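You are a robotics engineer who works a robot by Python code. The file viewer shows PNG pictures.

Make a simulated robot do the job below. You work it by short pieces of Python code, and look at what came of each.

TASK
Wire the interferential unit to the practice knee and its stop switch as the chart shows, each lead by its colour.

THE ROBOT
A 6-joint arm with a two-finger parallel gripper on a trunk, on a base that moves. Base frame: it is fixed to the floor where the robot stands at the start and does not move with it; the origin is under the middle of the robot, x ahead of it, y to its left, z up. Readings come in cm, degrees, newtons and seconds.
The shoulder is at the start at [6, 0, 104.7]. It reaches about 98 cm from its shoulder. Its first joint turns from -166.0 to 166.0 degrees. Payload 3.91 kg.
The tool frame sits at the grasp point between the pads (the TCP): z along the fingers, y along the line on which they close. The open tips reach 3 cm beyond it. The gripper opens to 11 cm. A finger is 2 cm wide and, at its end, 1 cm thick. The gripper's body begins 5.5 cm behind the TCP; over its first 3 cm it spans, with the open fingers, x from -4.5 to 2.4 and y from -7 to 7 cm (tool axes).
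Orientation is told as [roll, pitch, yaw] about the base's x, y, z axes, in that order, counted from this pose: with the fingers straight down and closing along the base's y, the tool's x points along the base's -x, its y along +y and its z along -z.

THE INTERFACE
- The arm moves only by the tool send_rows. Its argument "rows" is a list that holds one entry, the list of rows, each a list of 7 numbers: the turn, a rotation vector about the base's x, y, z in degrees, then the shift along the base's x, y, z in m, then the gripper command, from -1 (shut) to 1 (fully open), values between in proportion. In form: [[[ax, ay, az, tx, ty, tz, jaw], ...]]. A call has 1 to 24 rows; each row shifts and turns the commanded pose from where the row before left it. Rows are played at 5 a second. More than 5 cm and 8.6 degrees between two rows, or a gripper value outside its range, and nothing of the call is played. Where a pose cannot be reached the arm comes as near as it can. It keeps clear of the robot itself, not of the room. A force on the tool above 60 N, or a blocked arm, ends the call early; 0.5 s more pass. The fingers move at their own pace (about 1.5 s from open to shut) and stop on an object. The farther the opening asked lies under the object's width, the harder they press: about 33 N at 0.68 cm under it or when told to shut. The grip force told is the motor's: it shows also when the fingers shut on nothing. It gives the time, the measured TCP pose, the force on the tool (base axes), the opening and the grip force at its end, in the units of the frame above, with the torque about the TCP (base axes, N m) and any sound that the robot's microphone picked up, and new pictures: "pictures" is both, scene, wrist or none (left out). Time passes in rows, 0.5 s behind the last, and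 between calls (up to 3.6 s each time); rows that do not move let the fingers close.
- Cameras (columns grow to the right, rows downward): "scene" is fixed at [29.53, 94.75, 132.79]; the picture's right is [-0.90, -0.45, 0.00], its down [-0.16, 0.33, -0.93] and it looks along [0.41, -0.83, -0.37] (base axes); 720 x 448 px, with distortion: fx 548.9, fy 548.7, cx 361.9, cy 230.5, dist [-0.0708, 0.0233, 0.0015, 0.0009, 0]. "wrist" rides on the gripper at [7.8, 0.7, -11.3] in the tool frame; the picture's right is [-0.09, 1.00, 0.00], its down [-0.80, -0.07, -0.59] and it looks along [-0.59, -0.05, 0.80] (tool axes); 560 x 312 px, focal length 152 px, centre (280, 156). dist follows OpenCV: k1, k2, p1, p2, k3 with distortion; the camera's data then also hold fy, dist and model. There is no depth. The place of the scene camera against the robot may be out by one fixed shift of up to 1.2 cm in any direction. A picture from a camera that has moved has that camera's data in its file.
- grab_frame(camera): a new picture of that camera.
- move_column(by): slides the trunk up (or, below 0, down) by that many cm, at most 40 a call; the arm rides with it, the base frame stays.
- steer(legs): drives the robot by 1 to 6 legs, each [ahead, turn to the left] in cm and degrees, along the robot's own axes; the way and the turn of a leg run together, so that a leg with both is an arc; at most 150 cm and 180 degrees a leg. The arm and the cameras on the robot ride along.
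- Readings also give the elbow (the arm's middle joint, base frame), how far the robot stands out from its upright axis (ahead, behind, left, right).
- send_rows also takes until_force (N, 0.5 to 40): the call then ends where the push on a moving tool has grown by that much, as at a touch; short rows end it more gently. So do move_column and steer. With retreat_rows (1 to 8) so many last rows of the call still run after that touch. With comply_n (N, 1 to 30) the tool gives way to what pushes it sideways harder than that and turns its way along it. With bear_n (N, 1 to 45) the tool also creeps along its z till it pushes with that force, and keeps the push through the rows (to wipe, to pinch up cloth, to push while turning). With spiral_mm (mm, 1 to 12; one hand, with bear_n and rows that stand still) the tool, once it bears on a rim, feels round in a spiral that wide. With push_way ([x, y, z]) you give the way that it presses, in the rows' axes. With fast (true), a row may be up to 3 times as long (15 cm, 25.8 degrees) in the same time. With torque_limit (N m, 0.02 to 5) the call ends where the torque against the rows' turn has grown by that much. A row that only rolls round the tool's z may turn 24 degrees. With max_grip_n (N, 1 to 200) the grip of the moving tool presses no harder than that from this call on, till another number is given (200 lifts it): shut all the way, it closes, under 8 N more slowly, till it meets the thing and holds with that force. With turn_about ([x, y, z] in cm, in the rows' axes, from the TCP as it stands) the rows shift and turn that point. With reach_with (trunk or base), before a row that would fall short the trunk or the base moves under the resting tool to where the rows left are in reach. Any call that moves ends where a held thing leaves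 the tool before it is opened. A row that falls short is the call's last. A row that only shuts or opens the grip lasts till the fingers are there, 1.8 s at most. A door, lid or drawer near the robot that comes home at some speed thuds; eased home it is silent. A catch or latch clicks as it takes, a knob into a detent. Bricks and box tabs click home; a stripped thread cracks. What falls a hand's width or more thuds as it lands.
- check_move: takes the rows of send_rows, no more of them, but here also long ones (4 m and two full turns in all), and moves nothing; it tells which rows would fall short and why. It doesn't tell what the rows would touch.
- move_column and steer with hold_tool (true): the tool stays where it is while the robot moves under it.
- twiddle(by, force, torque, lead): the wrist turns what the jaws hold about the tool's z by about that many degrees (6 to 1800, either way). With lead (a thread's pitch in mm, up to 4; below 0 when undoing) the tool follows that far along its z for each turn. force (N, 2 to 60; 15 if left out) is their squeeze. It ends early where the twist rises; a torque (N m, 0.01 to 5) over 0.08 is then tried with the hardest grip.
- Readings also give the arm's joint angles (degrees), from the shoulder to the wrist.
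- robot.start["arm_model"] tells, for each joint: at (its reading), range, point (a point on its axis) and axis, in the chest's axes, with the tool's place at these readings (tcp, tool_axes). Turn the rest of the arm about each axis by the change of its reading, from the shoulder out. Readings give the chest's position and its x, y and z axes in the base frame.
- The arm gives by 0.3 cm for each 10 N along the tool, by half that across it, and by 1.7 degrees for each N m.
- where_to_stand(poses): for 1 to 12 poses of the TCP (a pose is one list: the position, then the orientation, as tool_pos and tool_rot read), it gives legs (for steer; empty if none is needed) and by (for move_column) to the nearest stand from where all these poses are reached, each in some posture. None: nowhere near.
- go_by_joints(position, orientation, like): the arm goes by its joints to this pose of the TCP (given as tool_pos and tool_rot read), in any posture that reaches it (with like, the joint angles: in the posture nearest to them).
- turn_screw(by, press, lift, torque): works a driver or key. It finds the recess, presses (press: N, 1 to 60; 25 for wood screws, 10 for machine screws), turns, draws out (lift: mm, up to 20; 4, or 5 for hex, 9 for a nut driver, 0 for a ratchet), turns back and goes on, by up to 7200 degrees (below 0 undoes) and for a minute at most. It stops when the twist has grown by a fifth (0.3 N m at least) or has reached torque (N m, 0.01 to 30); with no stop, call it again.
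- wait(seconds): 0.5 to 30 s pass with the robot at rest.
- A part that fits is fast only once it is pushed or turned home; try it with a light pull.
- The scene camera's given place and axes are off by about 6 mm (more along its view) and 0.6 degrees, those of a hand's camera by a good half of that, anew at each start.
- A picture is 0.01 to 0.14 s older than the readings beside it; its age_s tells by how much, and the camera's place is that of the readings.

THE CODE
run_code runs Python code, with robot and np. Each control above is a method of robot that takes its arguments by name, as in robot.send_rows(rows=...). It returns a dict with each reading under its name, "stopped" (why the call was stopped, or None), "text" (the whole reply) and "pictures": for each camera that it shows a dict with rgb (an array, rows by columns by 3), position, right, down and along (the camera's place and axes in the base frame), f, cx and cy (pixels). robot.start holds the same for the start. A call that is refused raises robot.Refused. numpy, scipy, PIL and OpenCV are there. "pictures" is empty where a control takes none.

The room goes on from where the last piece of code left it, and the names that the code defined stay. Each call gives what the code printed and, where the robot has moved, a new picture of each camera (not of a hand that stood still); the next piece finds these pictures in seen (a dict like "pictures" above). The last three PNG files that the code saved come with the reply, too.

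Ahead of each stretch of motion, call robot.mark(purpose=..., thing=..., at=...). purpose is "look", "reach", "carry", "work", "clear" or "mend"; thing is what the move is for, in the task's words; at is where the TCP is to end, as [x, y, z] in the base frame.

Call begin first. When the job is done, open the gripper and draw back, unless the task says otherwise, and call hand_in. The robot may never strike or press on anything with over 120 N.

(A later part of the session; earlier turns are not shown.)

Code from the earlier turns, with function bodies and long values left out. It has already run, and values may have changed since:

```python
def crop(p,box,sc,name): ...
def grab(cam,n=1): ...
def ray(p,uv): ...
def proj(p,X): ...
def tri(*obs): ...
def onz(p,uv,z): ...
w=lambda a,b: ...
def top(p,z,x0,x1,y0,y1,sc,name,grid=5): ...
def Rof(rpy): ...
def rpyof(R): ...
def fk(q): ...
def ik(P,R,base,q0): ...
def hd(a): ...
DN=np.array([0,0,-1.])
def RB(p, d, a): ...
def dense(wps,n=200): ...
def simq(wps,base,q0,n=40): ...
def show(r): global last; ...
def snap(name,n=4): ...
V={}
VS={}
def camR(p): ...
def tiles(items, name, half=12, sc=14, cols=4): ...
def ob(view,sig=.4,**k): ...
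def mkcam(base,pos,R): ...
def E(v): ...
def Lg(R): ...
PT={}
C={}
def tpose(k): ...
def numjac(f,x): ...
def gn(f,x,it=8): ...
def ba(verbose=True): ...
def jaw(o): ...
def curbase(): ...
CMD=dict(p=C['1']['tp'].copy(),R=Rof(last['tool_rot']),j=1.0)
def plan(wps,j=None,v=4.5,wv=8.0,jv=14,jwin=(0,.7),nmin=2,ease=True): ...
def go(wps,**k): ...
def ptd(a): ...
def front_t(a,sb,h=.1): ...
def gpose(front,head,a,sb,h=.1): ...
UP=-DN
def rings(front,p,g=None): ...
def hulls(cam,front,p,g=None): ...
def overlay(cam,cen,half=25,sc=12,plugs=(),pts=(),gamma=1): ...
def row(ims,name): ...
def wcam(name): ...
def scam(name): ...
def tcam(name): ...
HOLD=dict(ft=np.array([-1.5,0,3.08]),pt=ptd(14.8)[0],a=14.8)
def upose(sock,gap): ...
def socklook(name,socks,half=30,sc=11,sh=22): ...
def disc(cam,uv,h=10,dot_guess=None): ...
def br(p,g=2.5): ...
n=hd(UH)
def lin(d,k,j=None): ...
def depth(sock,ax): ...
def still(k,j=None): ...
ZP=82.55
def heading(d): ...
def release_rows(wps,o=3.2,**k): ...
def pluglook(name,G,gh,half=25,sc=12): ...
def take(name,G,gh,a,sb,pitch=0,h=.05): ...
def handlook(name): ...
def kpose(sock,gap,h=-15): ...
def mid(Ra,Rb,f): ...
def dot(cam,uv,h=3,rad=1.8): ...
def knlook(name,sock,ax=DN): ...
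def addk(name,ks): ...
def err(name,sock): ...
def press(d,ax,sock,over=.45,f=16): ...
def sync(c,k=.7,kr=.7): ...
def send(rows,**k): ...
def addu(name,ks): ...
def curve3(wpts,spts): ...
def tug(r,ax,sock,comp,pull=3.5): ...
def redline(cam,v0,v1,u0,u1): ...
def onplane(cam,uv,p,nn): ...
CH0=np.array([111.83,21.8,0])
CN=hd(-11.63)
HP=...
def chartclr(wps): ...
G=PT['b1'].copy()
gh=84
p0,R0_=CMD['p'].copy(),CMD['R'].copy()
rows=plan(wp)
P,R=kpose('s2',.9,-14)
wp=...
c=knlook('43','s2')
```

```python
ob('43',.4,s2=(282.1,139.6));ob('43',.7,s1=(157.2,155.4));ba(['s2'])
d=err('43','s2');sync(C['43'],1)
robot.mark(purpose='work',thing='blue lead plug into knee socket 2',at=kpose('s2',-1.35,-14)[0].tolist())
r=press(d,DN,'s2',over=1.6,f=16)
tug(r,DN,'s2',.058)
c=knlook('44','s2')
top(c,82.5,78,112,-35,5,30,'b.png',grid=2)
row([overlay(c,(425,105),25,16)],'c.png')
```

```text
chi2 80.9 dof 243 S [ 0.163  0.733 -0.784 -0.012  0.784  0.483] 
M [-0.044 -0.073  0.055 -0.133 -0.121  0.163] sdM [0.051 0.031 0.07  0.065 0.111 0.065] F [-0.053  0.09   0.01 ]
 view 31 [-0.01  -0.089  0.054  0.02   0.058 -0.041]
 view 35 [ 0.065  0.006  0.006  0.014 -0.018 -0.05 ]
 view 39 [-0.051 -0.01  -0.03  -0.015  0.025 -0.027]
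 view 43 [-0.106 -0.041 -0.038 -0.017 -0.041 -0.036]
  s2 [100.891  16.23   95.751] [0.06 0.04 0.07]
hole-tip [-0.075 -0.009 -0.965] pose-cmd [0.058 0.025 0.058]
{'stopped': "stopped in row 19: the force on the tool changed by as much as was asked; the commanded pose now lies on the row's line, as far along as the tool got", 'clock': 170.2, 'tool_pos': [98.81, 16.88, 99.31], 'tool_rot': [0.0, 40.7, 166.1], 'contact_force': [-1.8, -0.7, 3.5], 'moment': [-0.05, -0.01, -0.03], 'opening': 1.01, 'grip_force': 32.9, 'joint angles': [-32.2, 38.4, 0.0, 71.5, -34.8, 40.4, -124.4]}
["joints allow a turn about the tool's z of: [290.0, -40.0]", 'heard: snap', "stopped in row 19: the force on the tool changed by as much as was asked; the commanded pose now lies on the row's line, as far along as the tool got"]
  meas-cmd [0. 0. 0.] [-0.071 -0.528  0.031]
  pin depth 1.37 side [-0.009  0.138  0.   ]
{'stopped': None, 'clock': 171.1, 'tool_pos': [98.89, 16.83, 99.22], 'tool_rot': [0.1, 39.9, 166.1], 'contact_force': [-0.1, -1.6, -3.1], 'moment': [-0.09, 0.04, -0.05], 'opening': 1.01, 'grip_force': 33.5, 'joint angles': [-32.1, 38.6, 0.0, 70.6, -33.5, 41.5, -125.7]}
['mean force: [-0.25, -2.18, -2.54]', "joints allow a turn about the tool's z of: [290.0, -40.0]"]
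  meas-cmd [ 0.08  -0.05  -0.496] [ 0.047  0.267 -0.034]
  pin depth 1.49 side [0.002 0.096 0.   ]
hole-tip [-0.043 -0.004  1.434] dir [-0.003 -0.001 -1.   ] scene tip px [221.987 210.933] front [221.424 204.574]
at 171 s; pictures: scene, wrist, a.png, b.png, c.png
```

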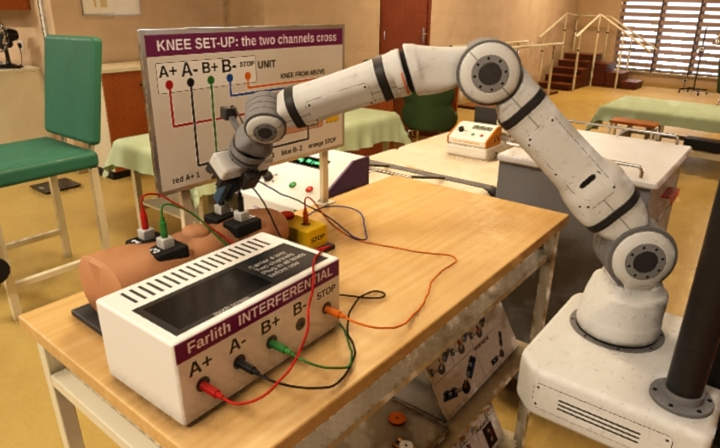

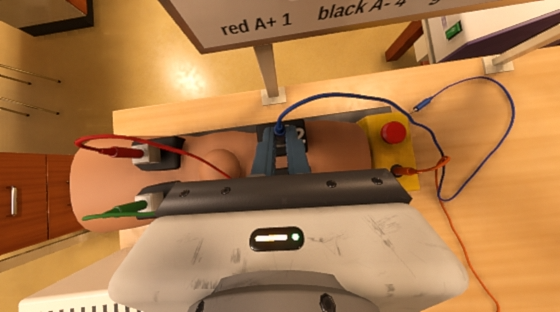

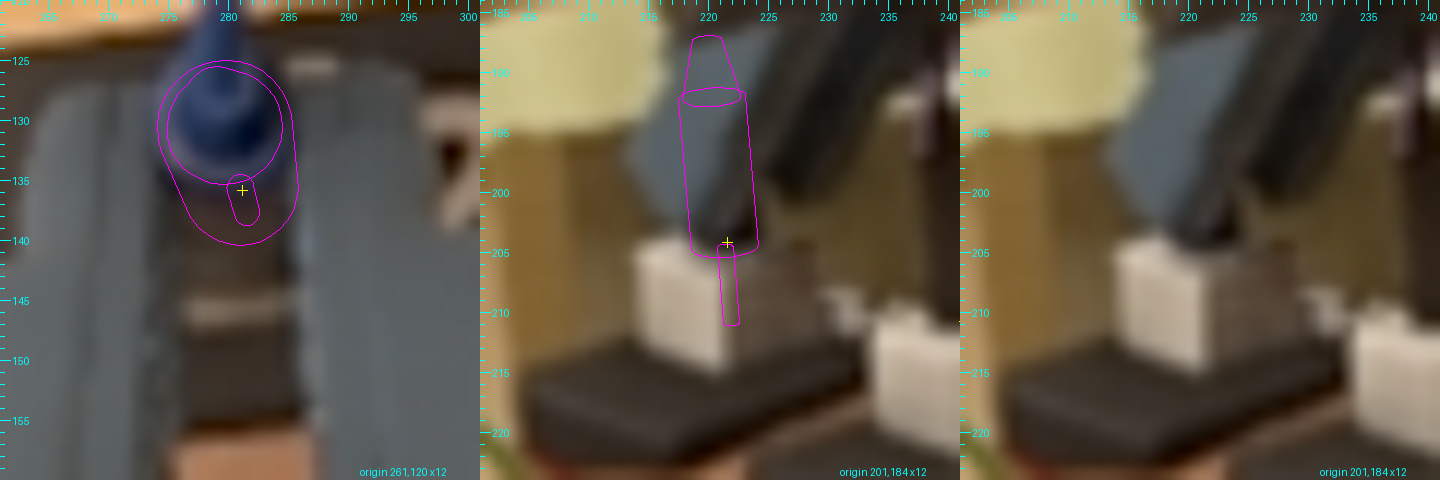

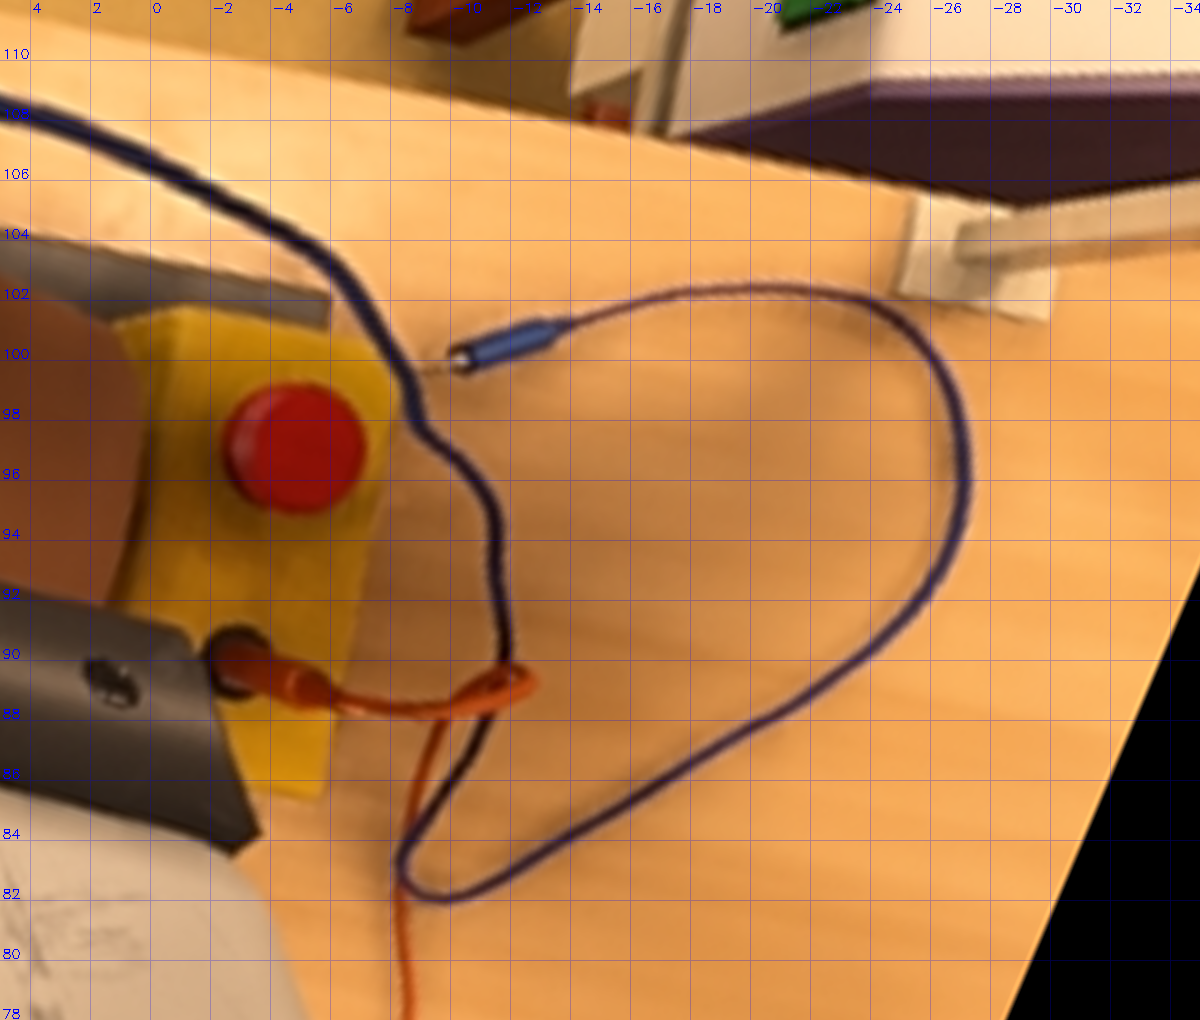

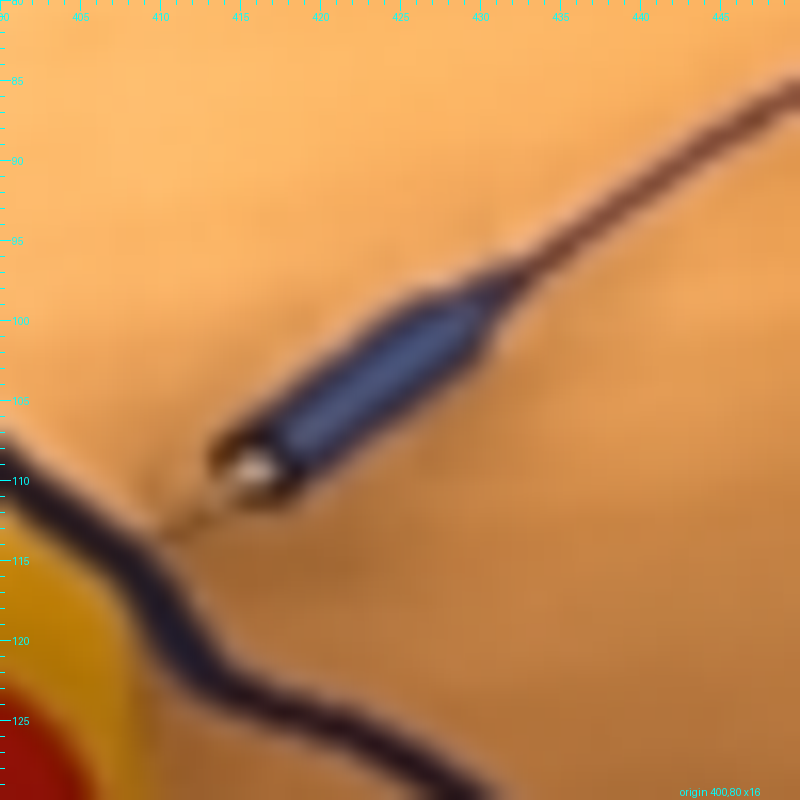

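```python
ed=[np.array([111.83,21.8,97.15])-hd(78.37)*t for t in np.arange(0,57.1,3)]
ims=[]
for k in ('18','43'):
    cc=wcam(k);ims.append(overlay(cc,np.clip(proj(cc,ed[10]),[50,50],[510,260]),50,7,pts=ed))
row(ims,'a.png')
sc_=scam('0');cc=wcam('33')
row([overlay(sc_,proj(sc_,ed[12]),50,7,pts=ed),overlay(cc,(80,255),55,6,pts=[e for e in ed if (e-cc['position'])@cc['along']>1])],'b.png')
cc=C['2'];sc_=scam('2');cc2=wcam('29');sc2=scam('29')
row([overlay(a,proj(a,b['tp']-b['tR'][:,2]*12),70,5,pts=[b['tp']+b['tR']@np.array(t) for t,r_ in HP]) for a,b in((sc_,cc),(sc2,cc2))],'c.png')
G=onz(c,(416,109.2),ZP);gh=heading(G-onz(c,(433,97.5),ZP));print(G,gh,(CH0-G)@CN)
```

```text
[100.028 -10.363  82.55 ] 106.54587093752885 5.075672198443472
at 171 s; pictures: a.png, b.png, c.png
```

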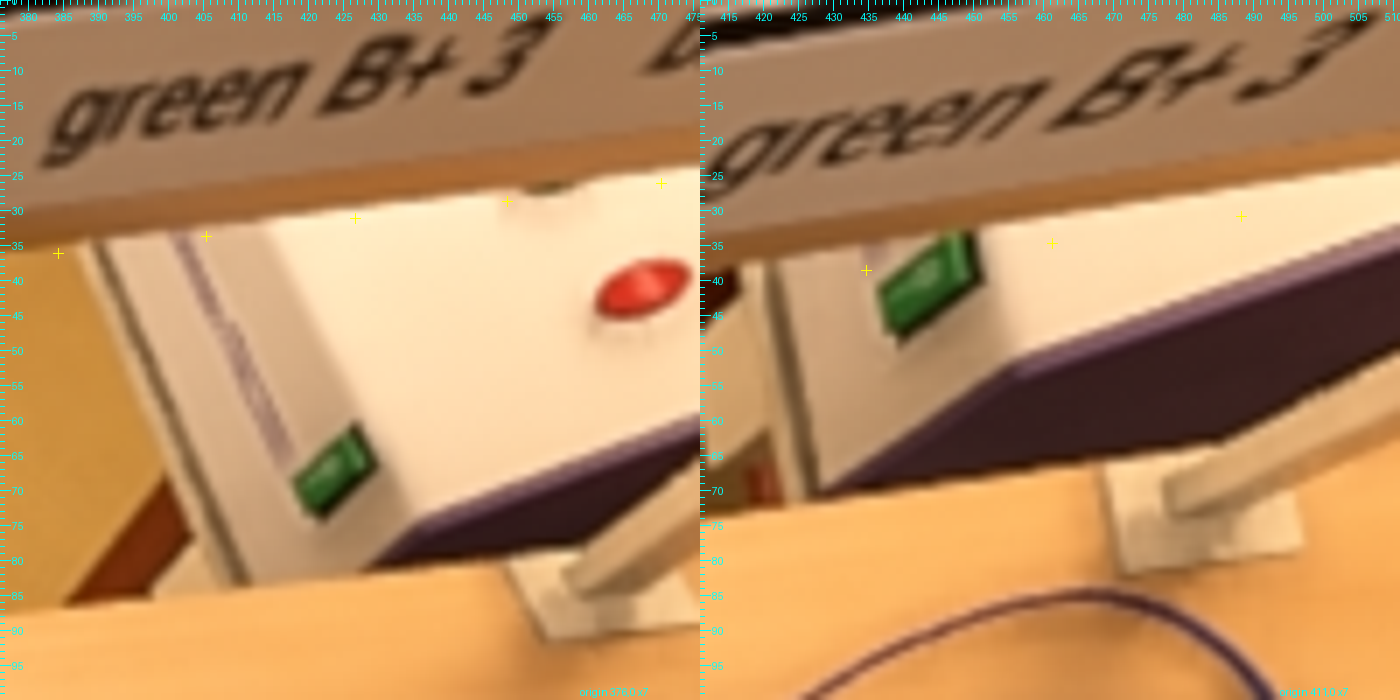

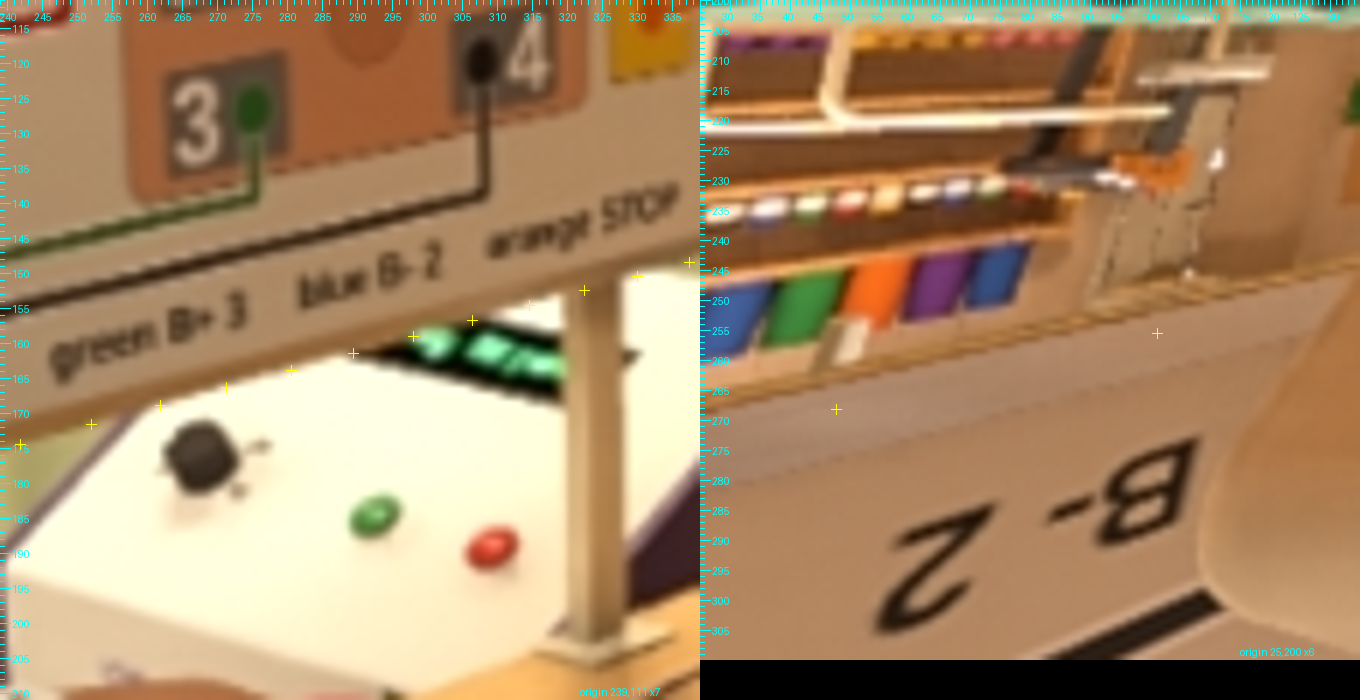

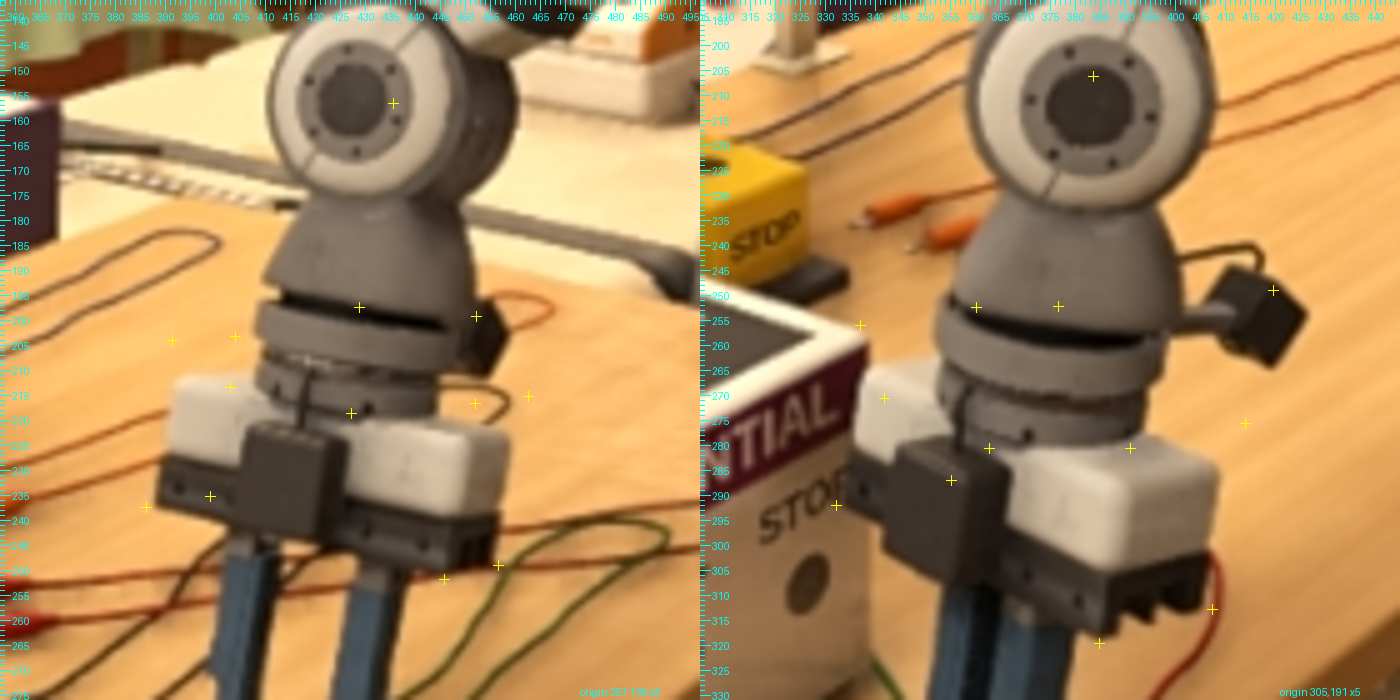

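```python
CH0=np.array([111.83,21.8,0])+CN*.22
HP=[((x,y*5.4,z),0) for x in(-2.5,2.5) for y in(-1,1) for z in(-5.5,-8,-9.2,-10.5)]+[((0,0,-20.5),4.3),((0,0,-13.5),3.6),((9.2,.8,-13.0),2.0),((-4.5,2.2,-10.5),0),((-4.5,-2.2,-10.5),0)]
Gc=G-hd(gh)*1.5
def rpose(head,a,roll,h,sb=2.55,out=0):
    R=E(-hd(head)*roll)@RB(hd(head),DN,a);F_=Gc+hd(head)*1.5-CN*out
    return F_-R@front_t(a,sb,h),R
p0,R0_=CMD['p'].copy(),CMD['R'].copy();h=hd(-14)
for head in (84,88,92):
  for roll in (5,7):
    P,R=rpose(head,12,roll,.28);Pa,Ra=rpose(head,12,11,1.5,out=.1);Pb,Rb=rpose(head,12,12,4.5,out=.3)
    CMD.update(p=Pb,R=Rb);print(head,roll,R[:,2],end=' ');chartclr([(Pa,Ra),(P,R)])
CMD.update(p=p0,R=R0_)
Pb,Rb=rpose(88,12,12,4.5,out=.3)
wp=[(p0-h*3+UP*5,R0_),(p0-h*9+UP*11+[0,-3,0],mid(R0_,Rb,.12)),(np.array([90,-9,106]),mid(R0_,Rb,.85)),(Pb+[-3,-1,5],Rb),(Pb,Rb)]
chartclr(wp);rows=release_rows(wp);print(robot.check_move(rows=[rows[:24]])['text'],ik(*rpose(88,12,6,.2),curbase(),[0,60,0,50,20,70,-100]))
```

```text
84 5 [ 0.107  0.198 -0.974] chart clearance (0.6, (-2.5, -5.4, -10.5))
84 7 [ 0.14   0.194 -0.971] chart clearance (0.93, (-2.5, -5.4, -10.5))
88 5 [ 0.092  0.205 -0.974] chart clearance (0.61, (-2.5, -5.4, -10.5))
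88 7 [ 0.126  0.204 -0.971] chart clearance (0.91, (2.5, -5.4, -10.5))
92 5 [ 0.078  0.211 -0.974] chart clearance (0.63, (-2.5, -5.4, -10.5))
92 7 [ 0.112  0.212 -0.971] chart clearance (0.67, (2.5, -5.4, -10.5))
chart clearance (1.83, (2.5, -5.4, -8))
plan rows 18 ikerr 0.00 joint margin 45 min|q5| 42
every row is in reach (array([  -0.394,   60.342,    0.   ,   44.669,   13.516,   71.501, -103.744]), np.float64(1.8473399469784412e-08))
at 171 s; pictures: scene, wrist
```

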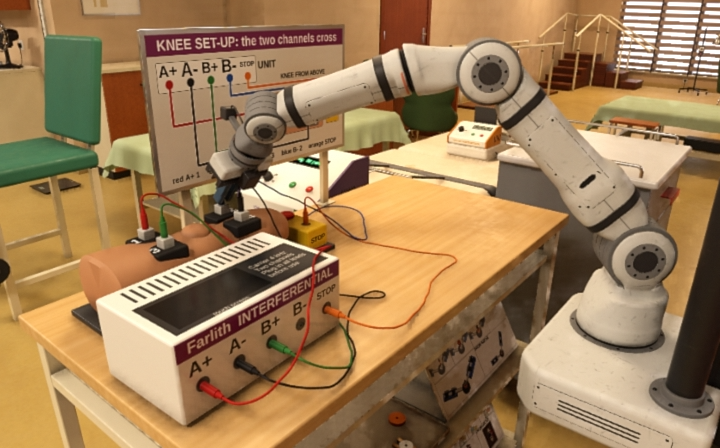

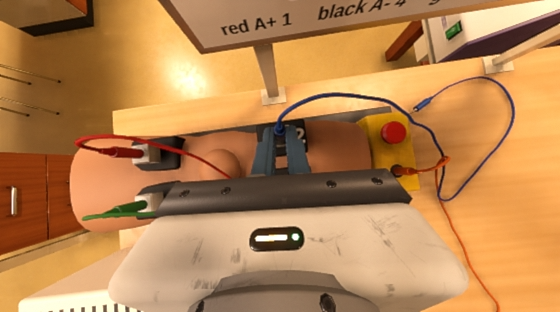

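```python
Pb,Rb=rpose(88,12,12,4.5,out=.6)
wp[-2:]=[(Pb+[-3,-1,5],Rb),(Pb,Rb)]
rows=release_rows(wp,o=3.0,v=3.5)
robot.mark(purpose='reach',thing='blue lead plug for unit B-',at=rpose(88,12,7,.25)[0].tolist())
r=send(rows)
c=pluglook('45',G,gh)
crop(VS['45'],(190,60,430,260),5.5,'b.png')
```

```text
plan rows 20 ikerr 0.00 joint margin 45 min|q5| 42
{'stopped': None, 'clock': 177.2, 'tool_pos': [98.28, -12.31, 89.26], 'tool_rot': [-12.4, -11.6, 90.5], 'contact_force': [-0.2, -0.6, -0.1], 'moment': [-0.01, 0.04, 0.02], 'opening': 3.04, 'grip_force': 0.0, 'joint angles': [0.0, 50.0, 0.0, 59.4, 15.6, 61.5, -107.1]}
["joints allow a turn about the tool's z of: [280.0, -60.0]"]
  meas-cmd [-0.09   0.014 -0.227] [-0.133 -0.138 -0.059]
pose-cmd [-0.071 -0.068 -0.292] [-0.158 -0.056 -0.092] front px [279.034 123.792] [299.881 224.018]
at 177 s; pictures: scene, wrist, a.png, b.png
```

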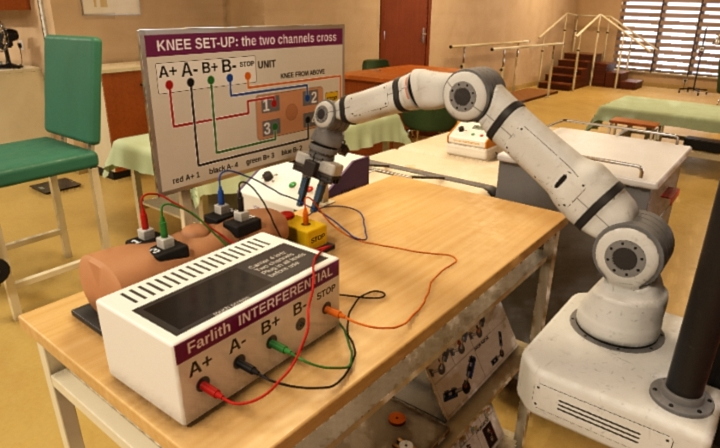

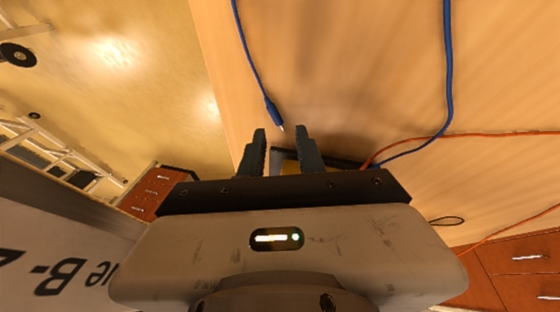

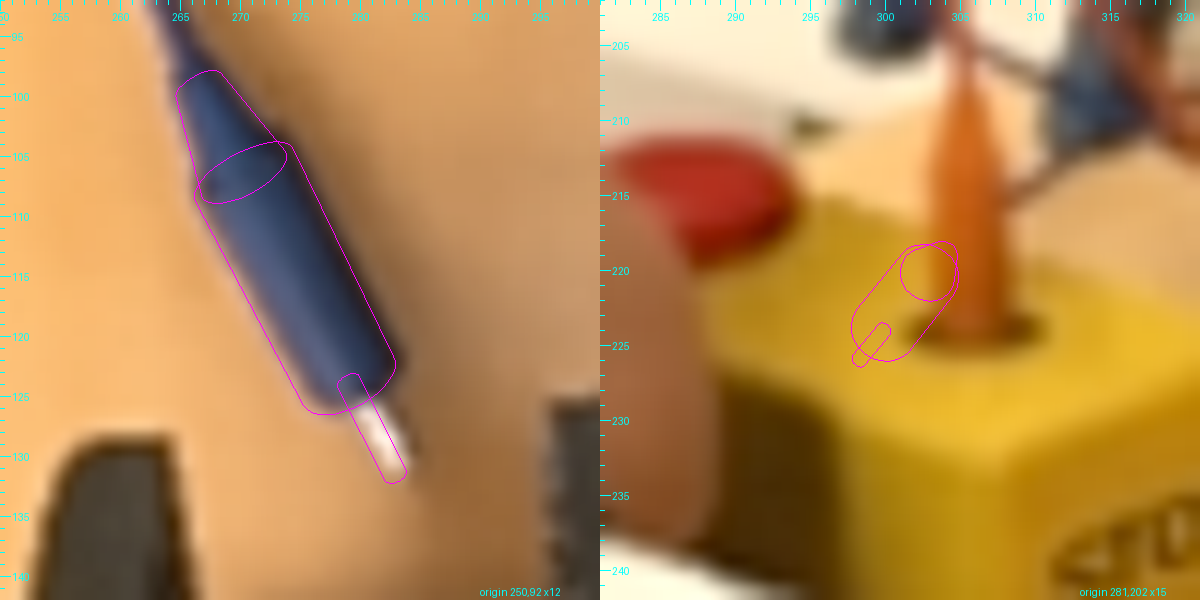

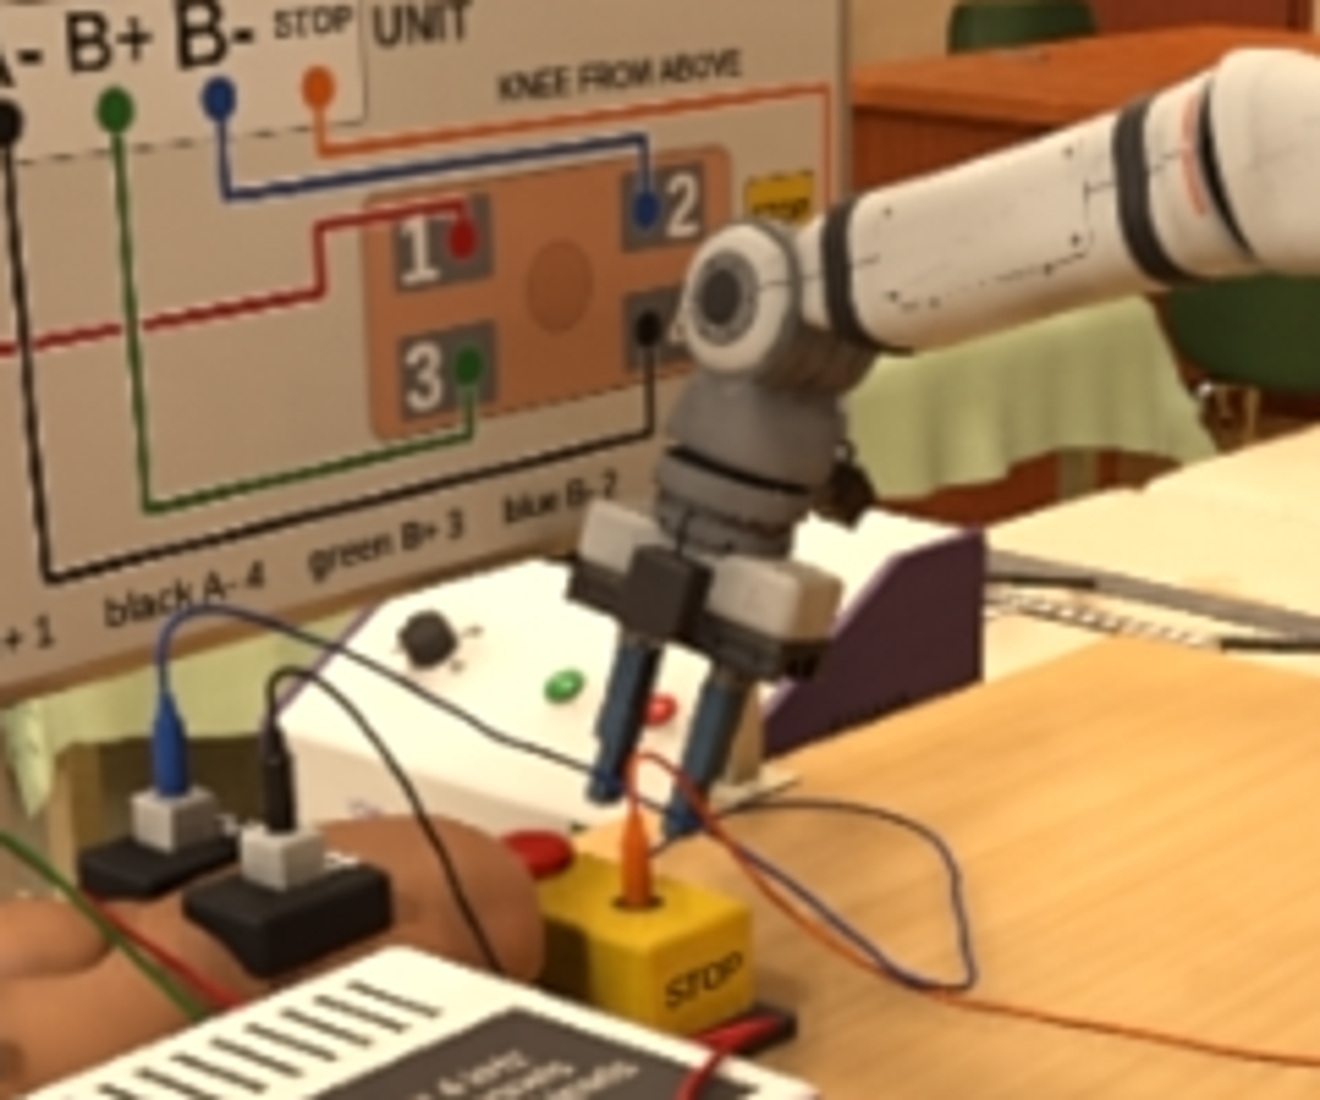

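```python
sync(c,.9,.9)
P,R=rpose(88,12,7,.3,out=.15);Pa,Ra=rpose(88,12,11,1.5,out=.15)
chartclr([(Pa,Ra),(P,R)])
r=send(plan([(Pa,Ra),(P,R)],v=1.0,wv=3),until_force=5)
c=pluglook('46',G,gh)
crop(VS['46'],(250,100,400,250),7,'b.png')
```

```text
chart clearance (0.96, (2.5, -5.4, -10.5))
plan rows 7 ikerr 0.00 joint margin 45 min|q5| 62
{'stopped': None, 'clock': 179.6, 'tool_pos': [99.94, -12.52, 85.43], 'tool_rot': [-7.0, -12.2, 89.4], 'contact_force': [0.1, 0.0, -0.6], 'moment': [-0.01, -0.02, -0.01], 'opening': 3.04, 'grip_force': 0.0, 'joint angles': [-0.2, 58.7, 0.0, 47.9, 14.2, 69.2, -104.5]}
["joints allow a turn about the tool's z of: [270.0, -60.0]"]
  meas-cmd [ 0.008 -0.066  0.009] [ 0.292  0.149 -0.052]
pose-cmd [ 0.025 -0.125 -0.087] [ 0.248  0.12  -0.072] front px [284.782 146.065] [299.881 224.018]
at 180 s; pictures: scene, wrist, a.png, b.png
```

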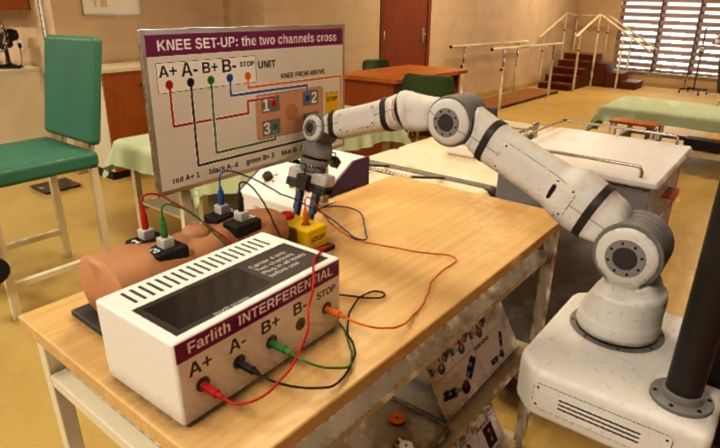

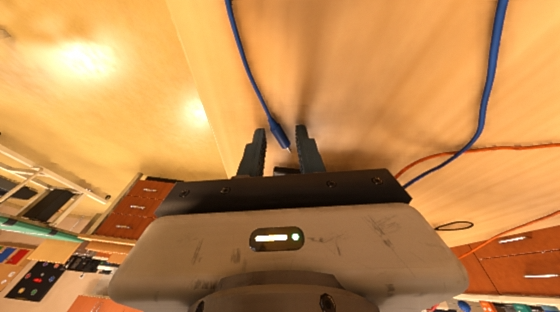

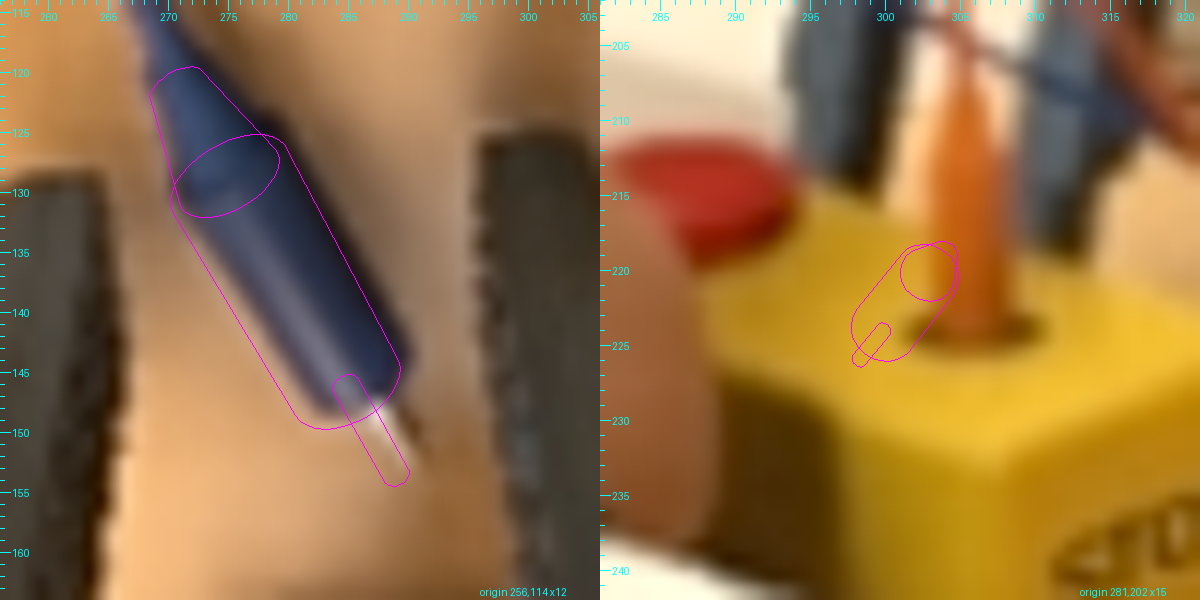

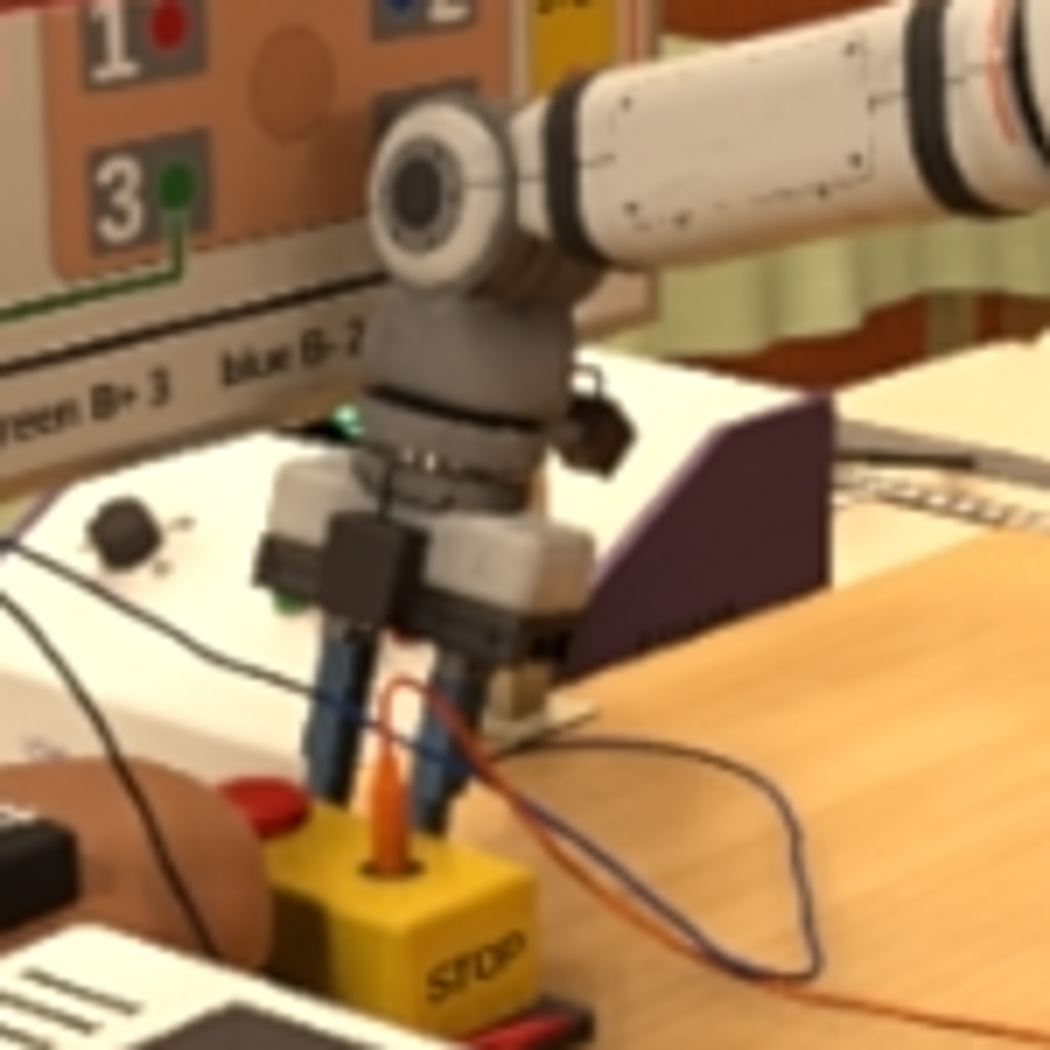

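```python
rows=lin(-hd(88)*.08,1,jaw(2.4))+lin(DN*.04,1,jaw(1.9))+lin(DN*.04,1,jaw(1.4))+still(1,-1)
send(rows)
HOLD.update(ft=front_t(12,2.5,.2),pt=ptd(12)[0],a=12)
c=handlook('47')
```

```text
{'stopped': None, 'clock': 181.4, 'tool_pos': [99.98, -12.5, 85.45], 'tool_rot': [-6.9, -12.2, 89.4], 'contact_force': [-0.4, 0.2, 1.0], 'moment': [0.01, 0.02, -0.01], 'opening': 1.06, 'grip_force': 29.3, 'joint angles': [-0.2, 58.9, 0.0, 47.6, 14.2, 69.4, -104.5]}
["joints allow a turn about the tool's z of: [270.0, -60.0]"]
  meas-cmd [0.051 0.034 0.109] [ 0.293  0.246 -0.031]
at 181 s; pictures: scene, wrist, a.png
```

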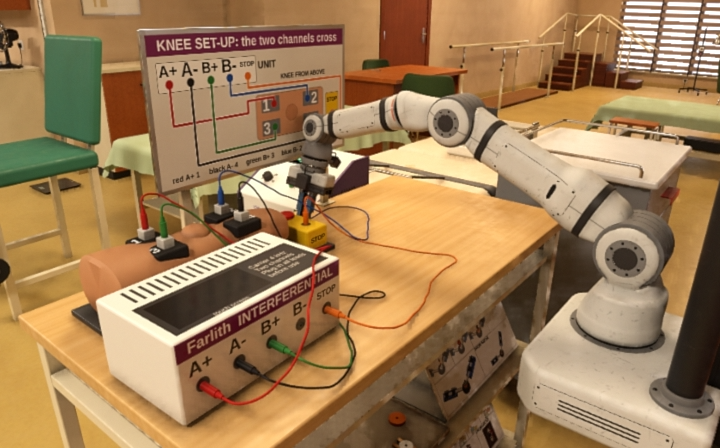

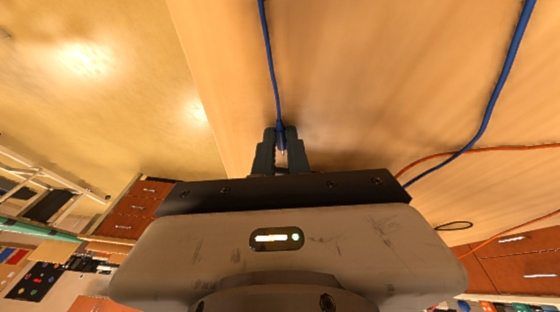

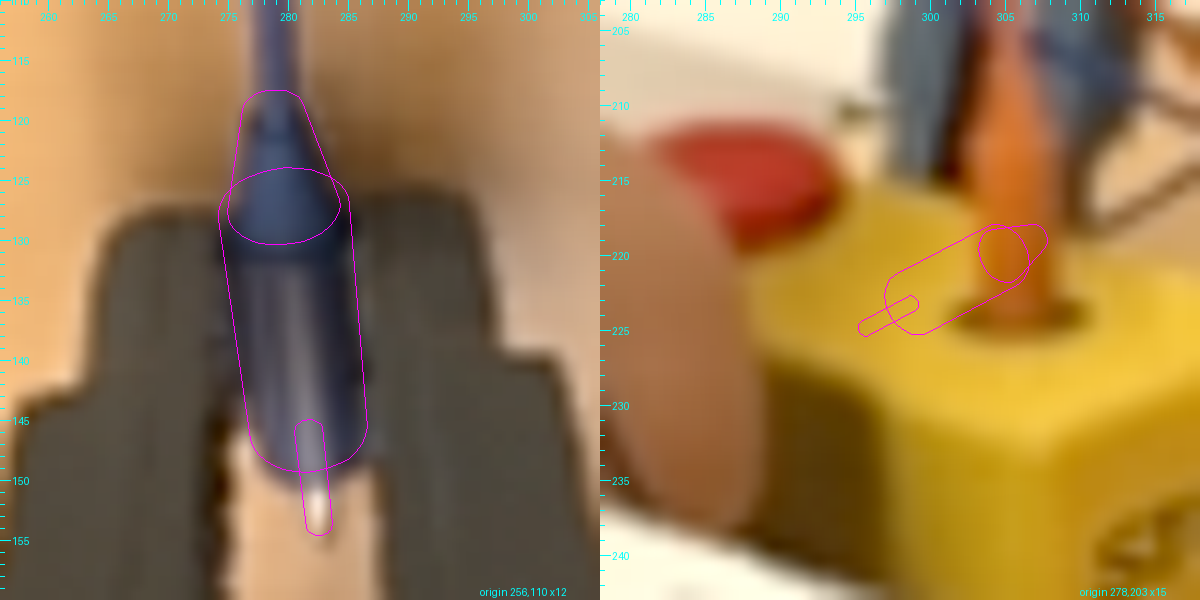

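```python
HOLD['ft']=HOLD['ft']+ptd(12)[0]*.1-ptd(12)[1]*.08
robot.mark(purpose='carry',thing='blue lead plug to unit B-',at=upose('hBm',-1.35)[0].tolist())
p0,R0_=CMD['p'].copy(),CMD['R'].copy()
wp=[(p0-CN*3+UP*1.2,R0_),(np.array([87,-15,96]),RB(hd(85),DN,12)),(np.array([70,0,102]),RB(hd(70),DN,12)),(np.array([62,23,98]),RB(hd(35),DN,12))]
assert chartclr(wp)>.8
go(wp,v=4)
c=handlook('48')
crop(VS['48'],(190,150,470,390),5,'b.png')
```

```text
chart clearance (1.08, (-2.5, -5.4, -10.5))
plan rows 19 ikerr 0.00 joint margin 28 min|q5| 46
{'stopped': None, 'clock': 185.7, 'tool_pos': [61.94, 22.99, 98.05], 'tool_rot': [0.2, -12.1, 35.2], 'contact_force': [-0.1, -0.2, 0.5], 'moment': [-0.01, -0.04, -0.02], 'opening': 1.06, 'grip_force': 29.7, 'joint angles': [-46.9, 3.6, 0.0, 118.4, 0.3, 45.9, 0.1]}
["joints allow a turn about the tool's z of: [170.0, -170.0]"]
  meas-cmd [-0.06 -0.01  0.05] [0.218 0.031 0.242]
at 186 s; pictures: scene, wrist, a.png, b.png
```

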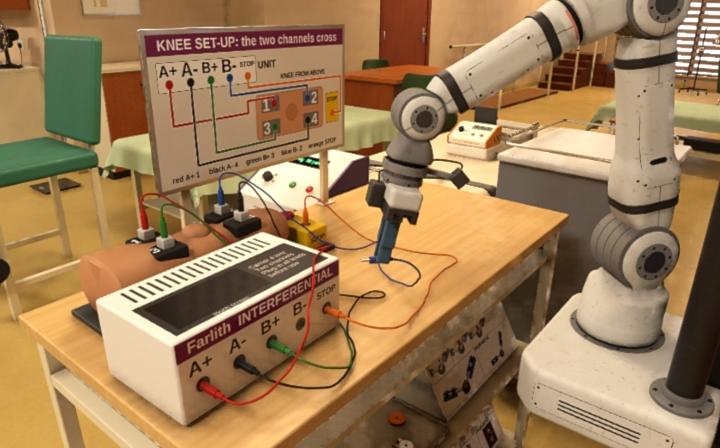

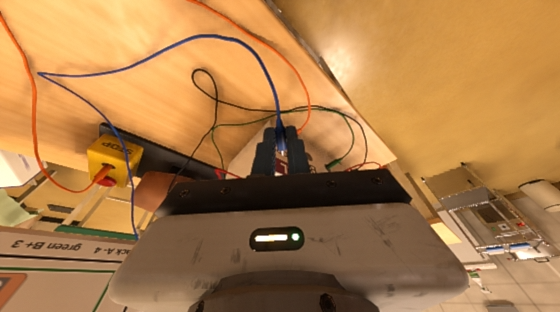

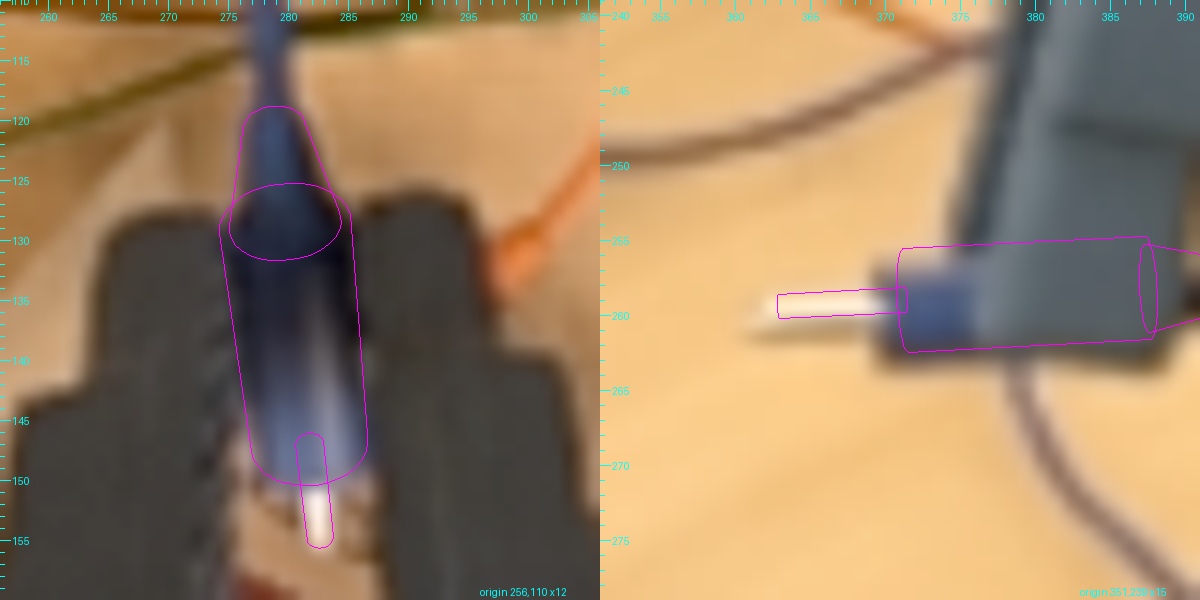

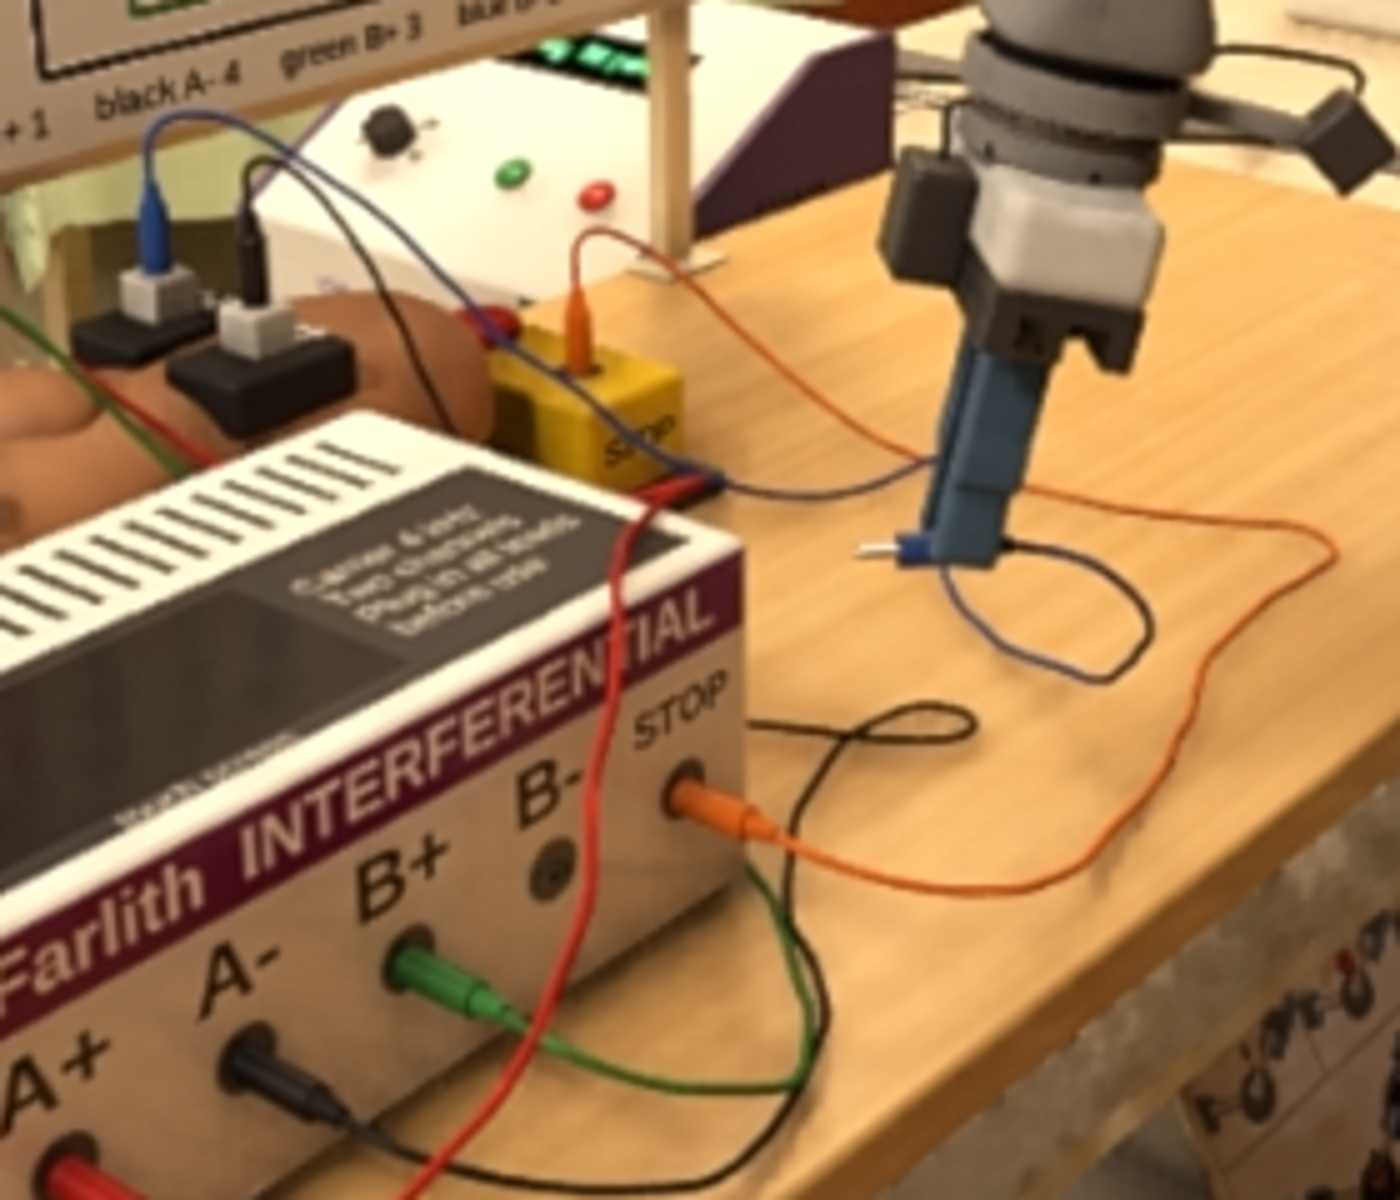

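```python
HOLD['ft']=HOLD['ft']+ptd(12)[0]*.12+ptd(12)[1]*.08;sync(c,.6,.6)
P,R=upose('hBm',1.0)
go([(np.array([61.3,33,93]),RB(hd(0),DN,12)),(P-n*2.2+[0,-.2,.3],R),(P,R)])
c=knlook('49','hBm')
V['49']['rgb']=grab('wrist',10)['rgb'];c=wcam('49')
tiles([(br(c,2),proj(c,PT[k]),k,[proj(c,PT[k]),dot(c,proj(c,PT[k]),4,2.0)]) for k in ['hBm']],'b.png',half=12,sc=16,cols=5)
crop(VS['49'],(220,240,400,400),7,'c.png')
```

```text
plan rows 9 ikerr 0.00 joint margin 29 min|q5| 45
{'stopped': None, 'clock': 188.0, 'tool_pos': [65.61, 35.82, 89.83], 'tool_rot': [0.2, -12.3, -9.7], 'contact_force': [0.7, 0.4, -0.2], 'moment': [-0.01, -0.01, -0.03], 'opening': 1.06, 'grip_force': 30.0, 'joint angles': [-59.5, 25.8, 0.0, 101.4, -14.2, 46.9, 66.8]}
["joints allow a turn about the tool's z of: [100.0, -240.0]"]
  meas-cmd [-0.089  0.084  0.11 ] [ 0.142 -0.329  0.042]
hole-tip [ 1.111 -0.239 -0.053] dir [ 0.986 -0.167  0.005] scene tip px [306.243 327.793] front [312.93 330.79]
at 188 s; pictures: scene, wrist, a.png, b.png, c.png
```

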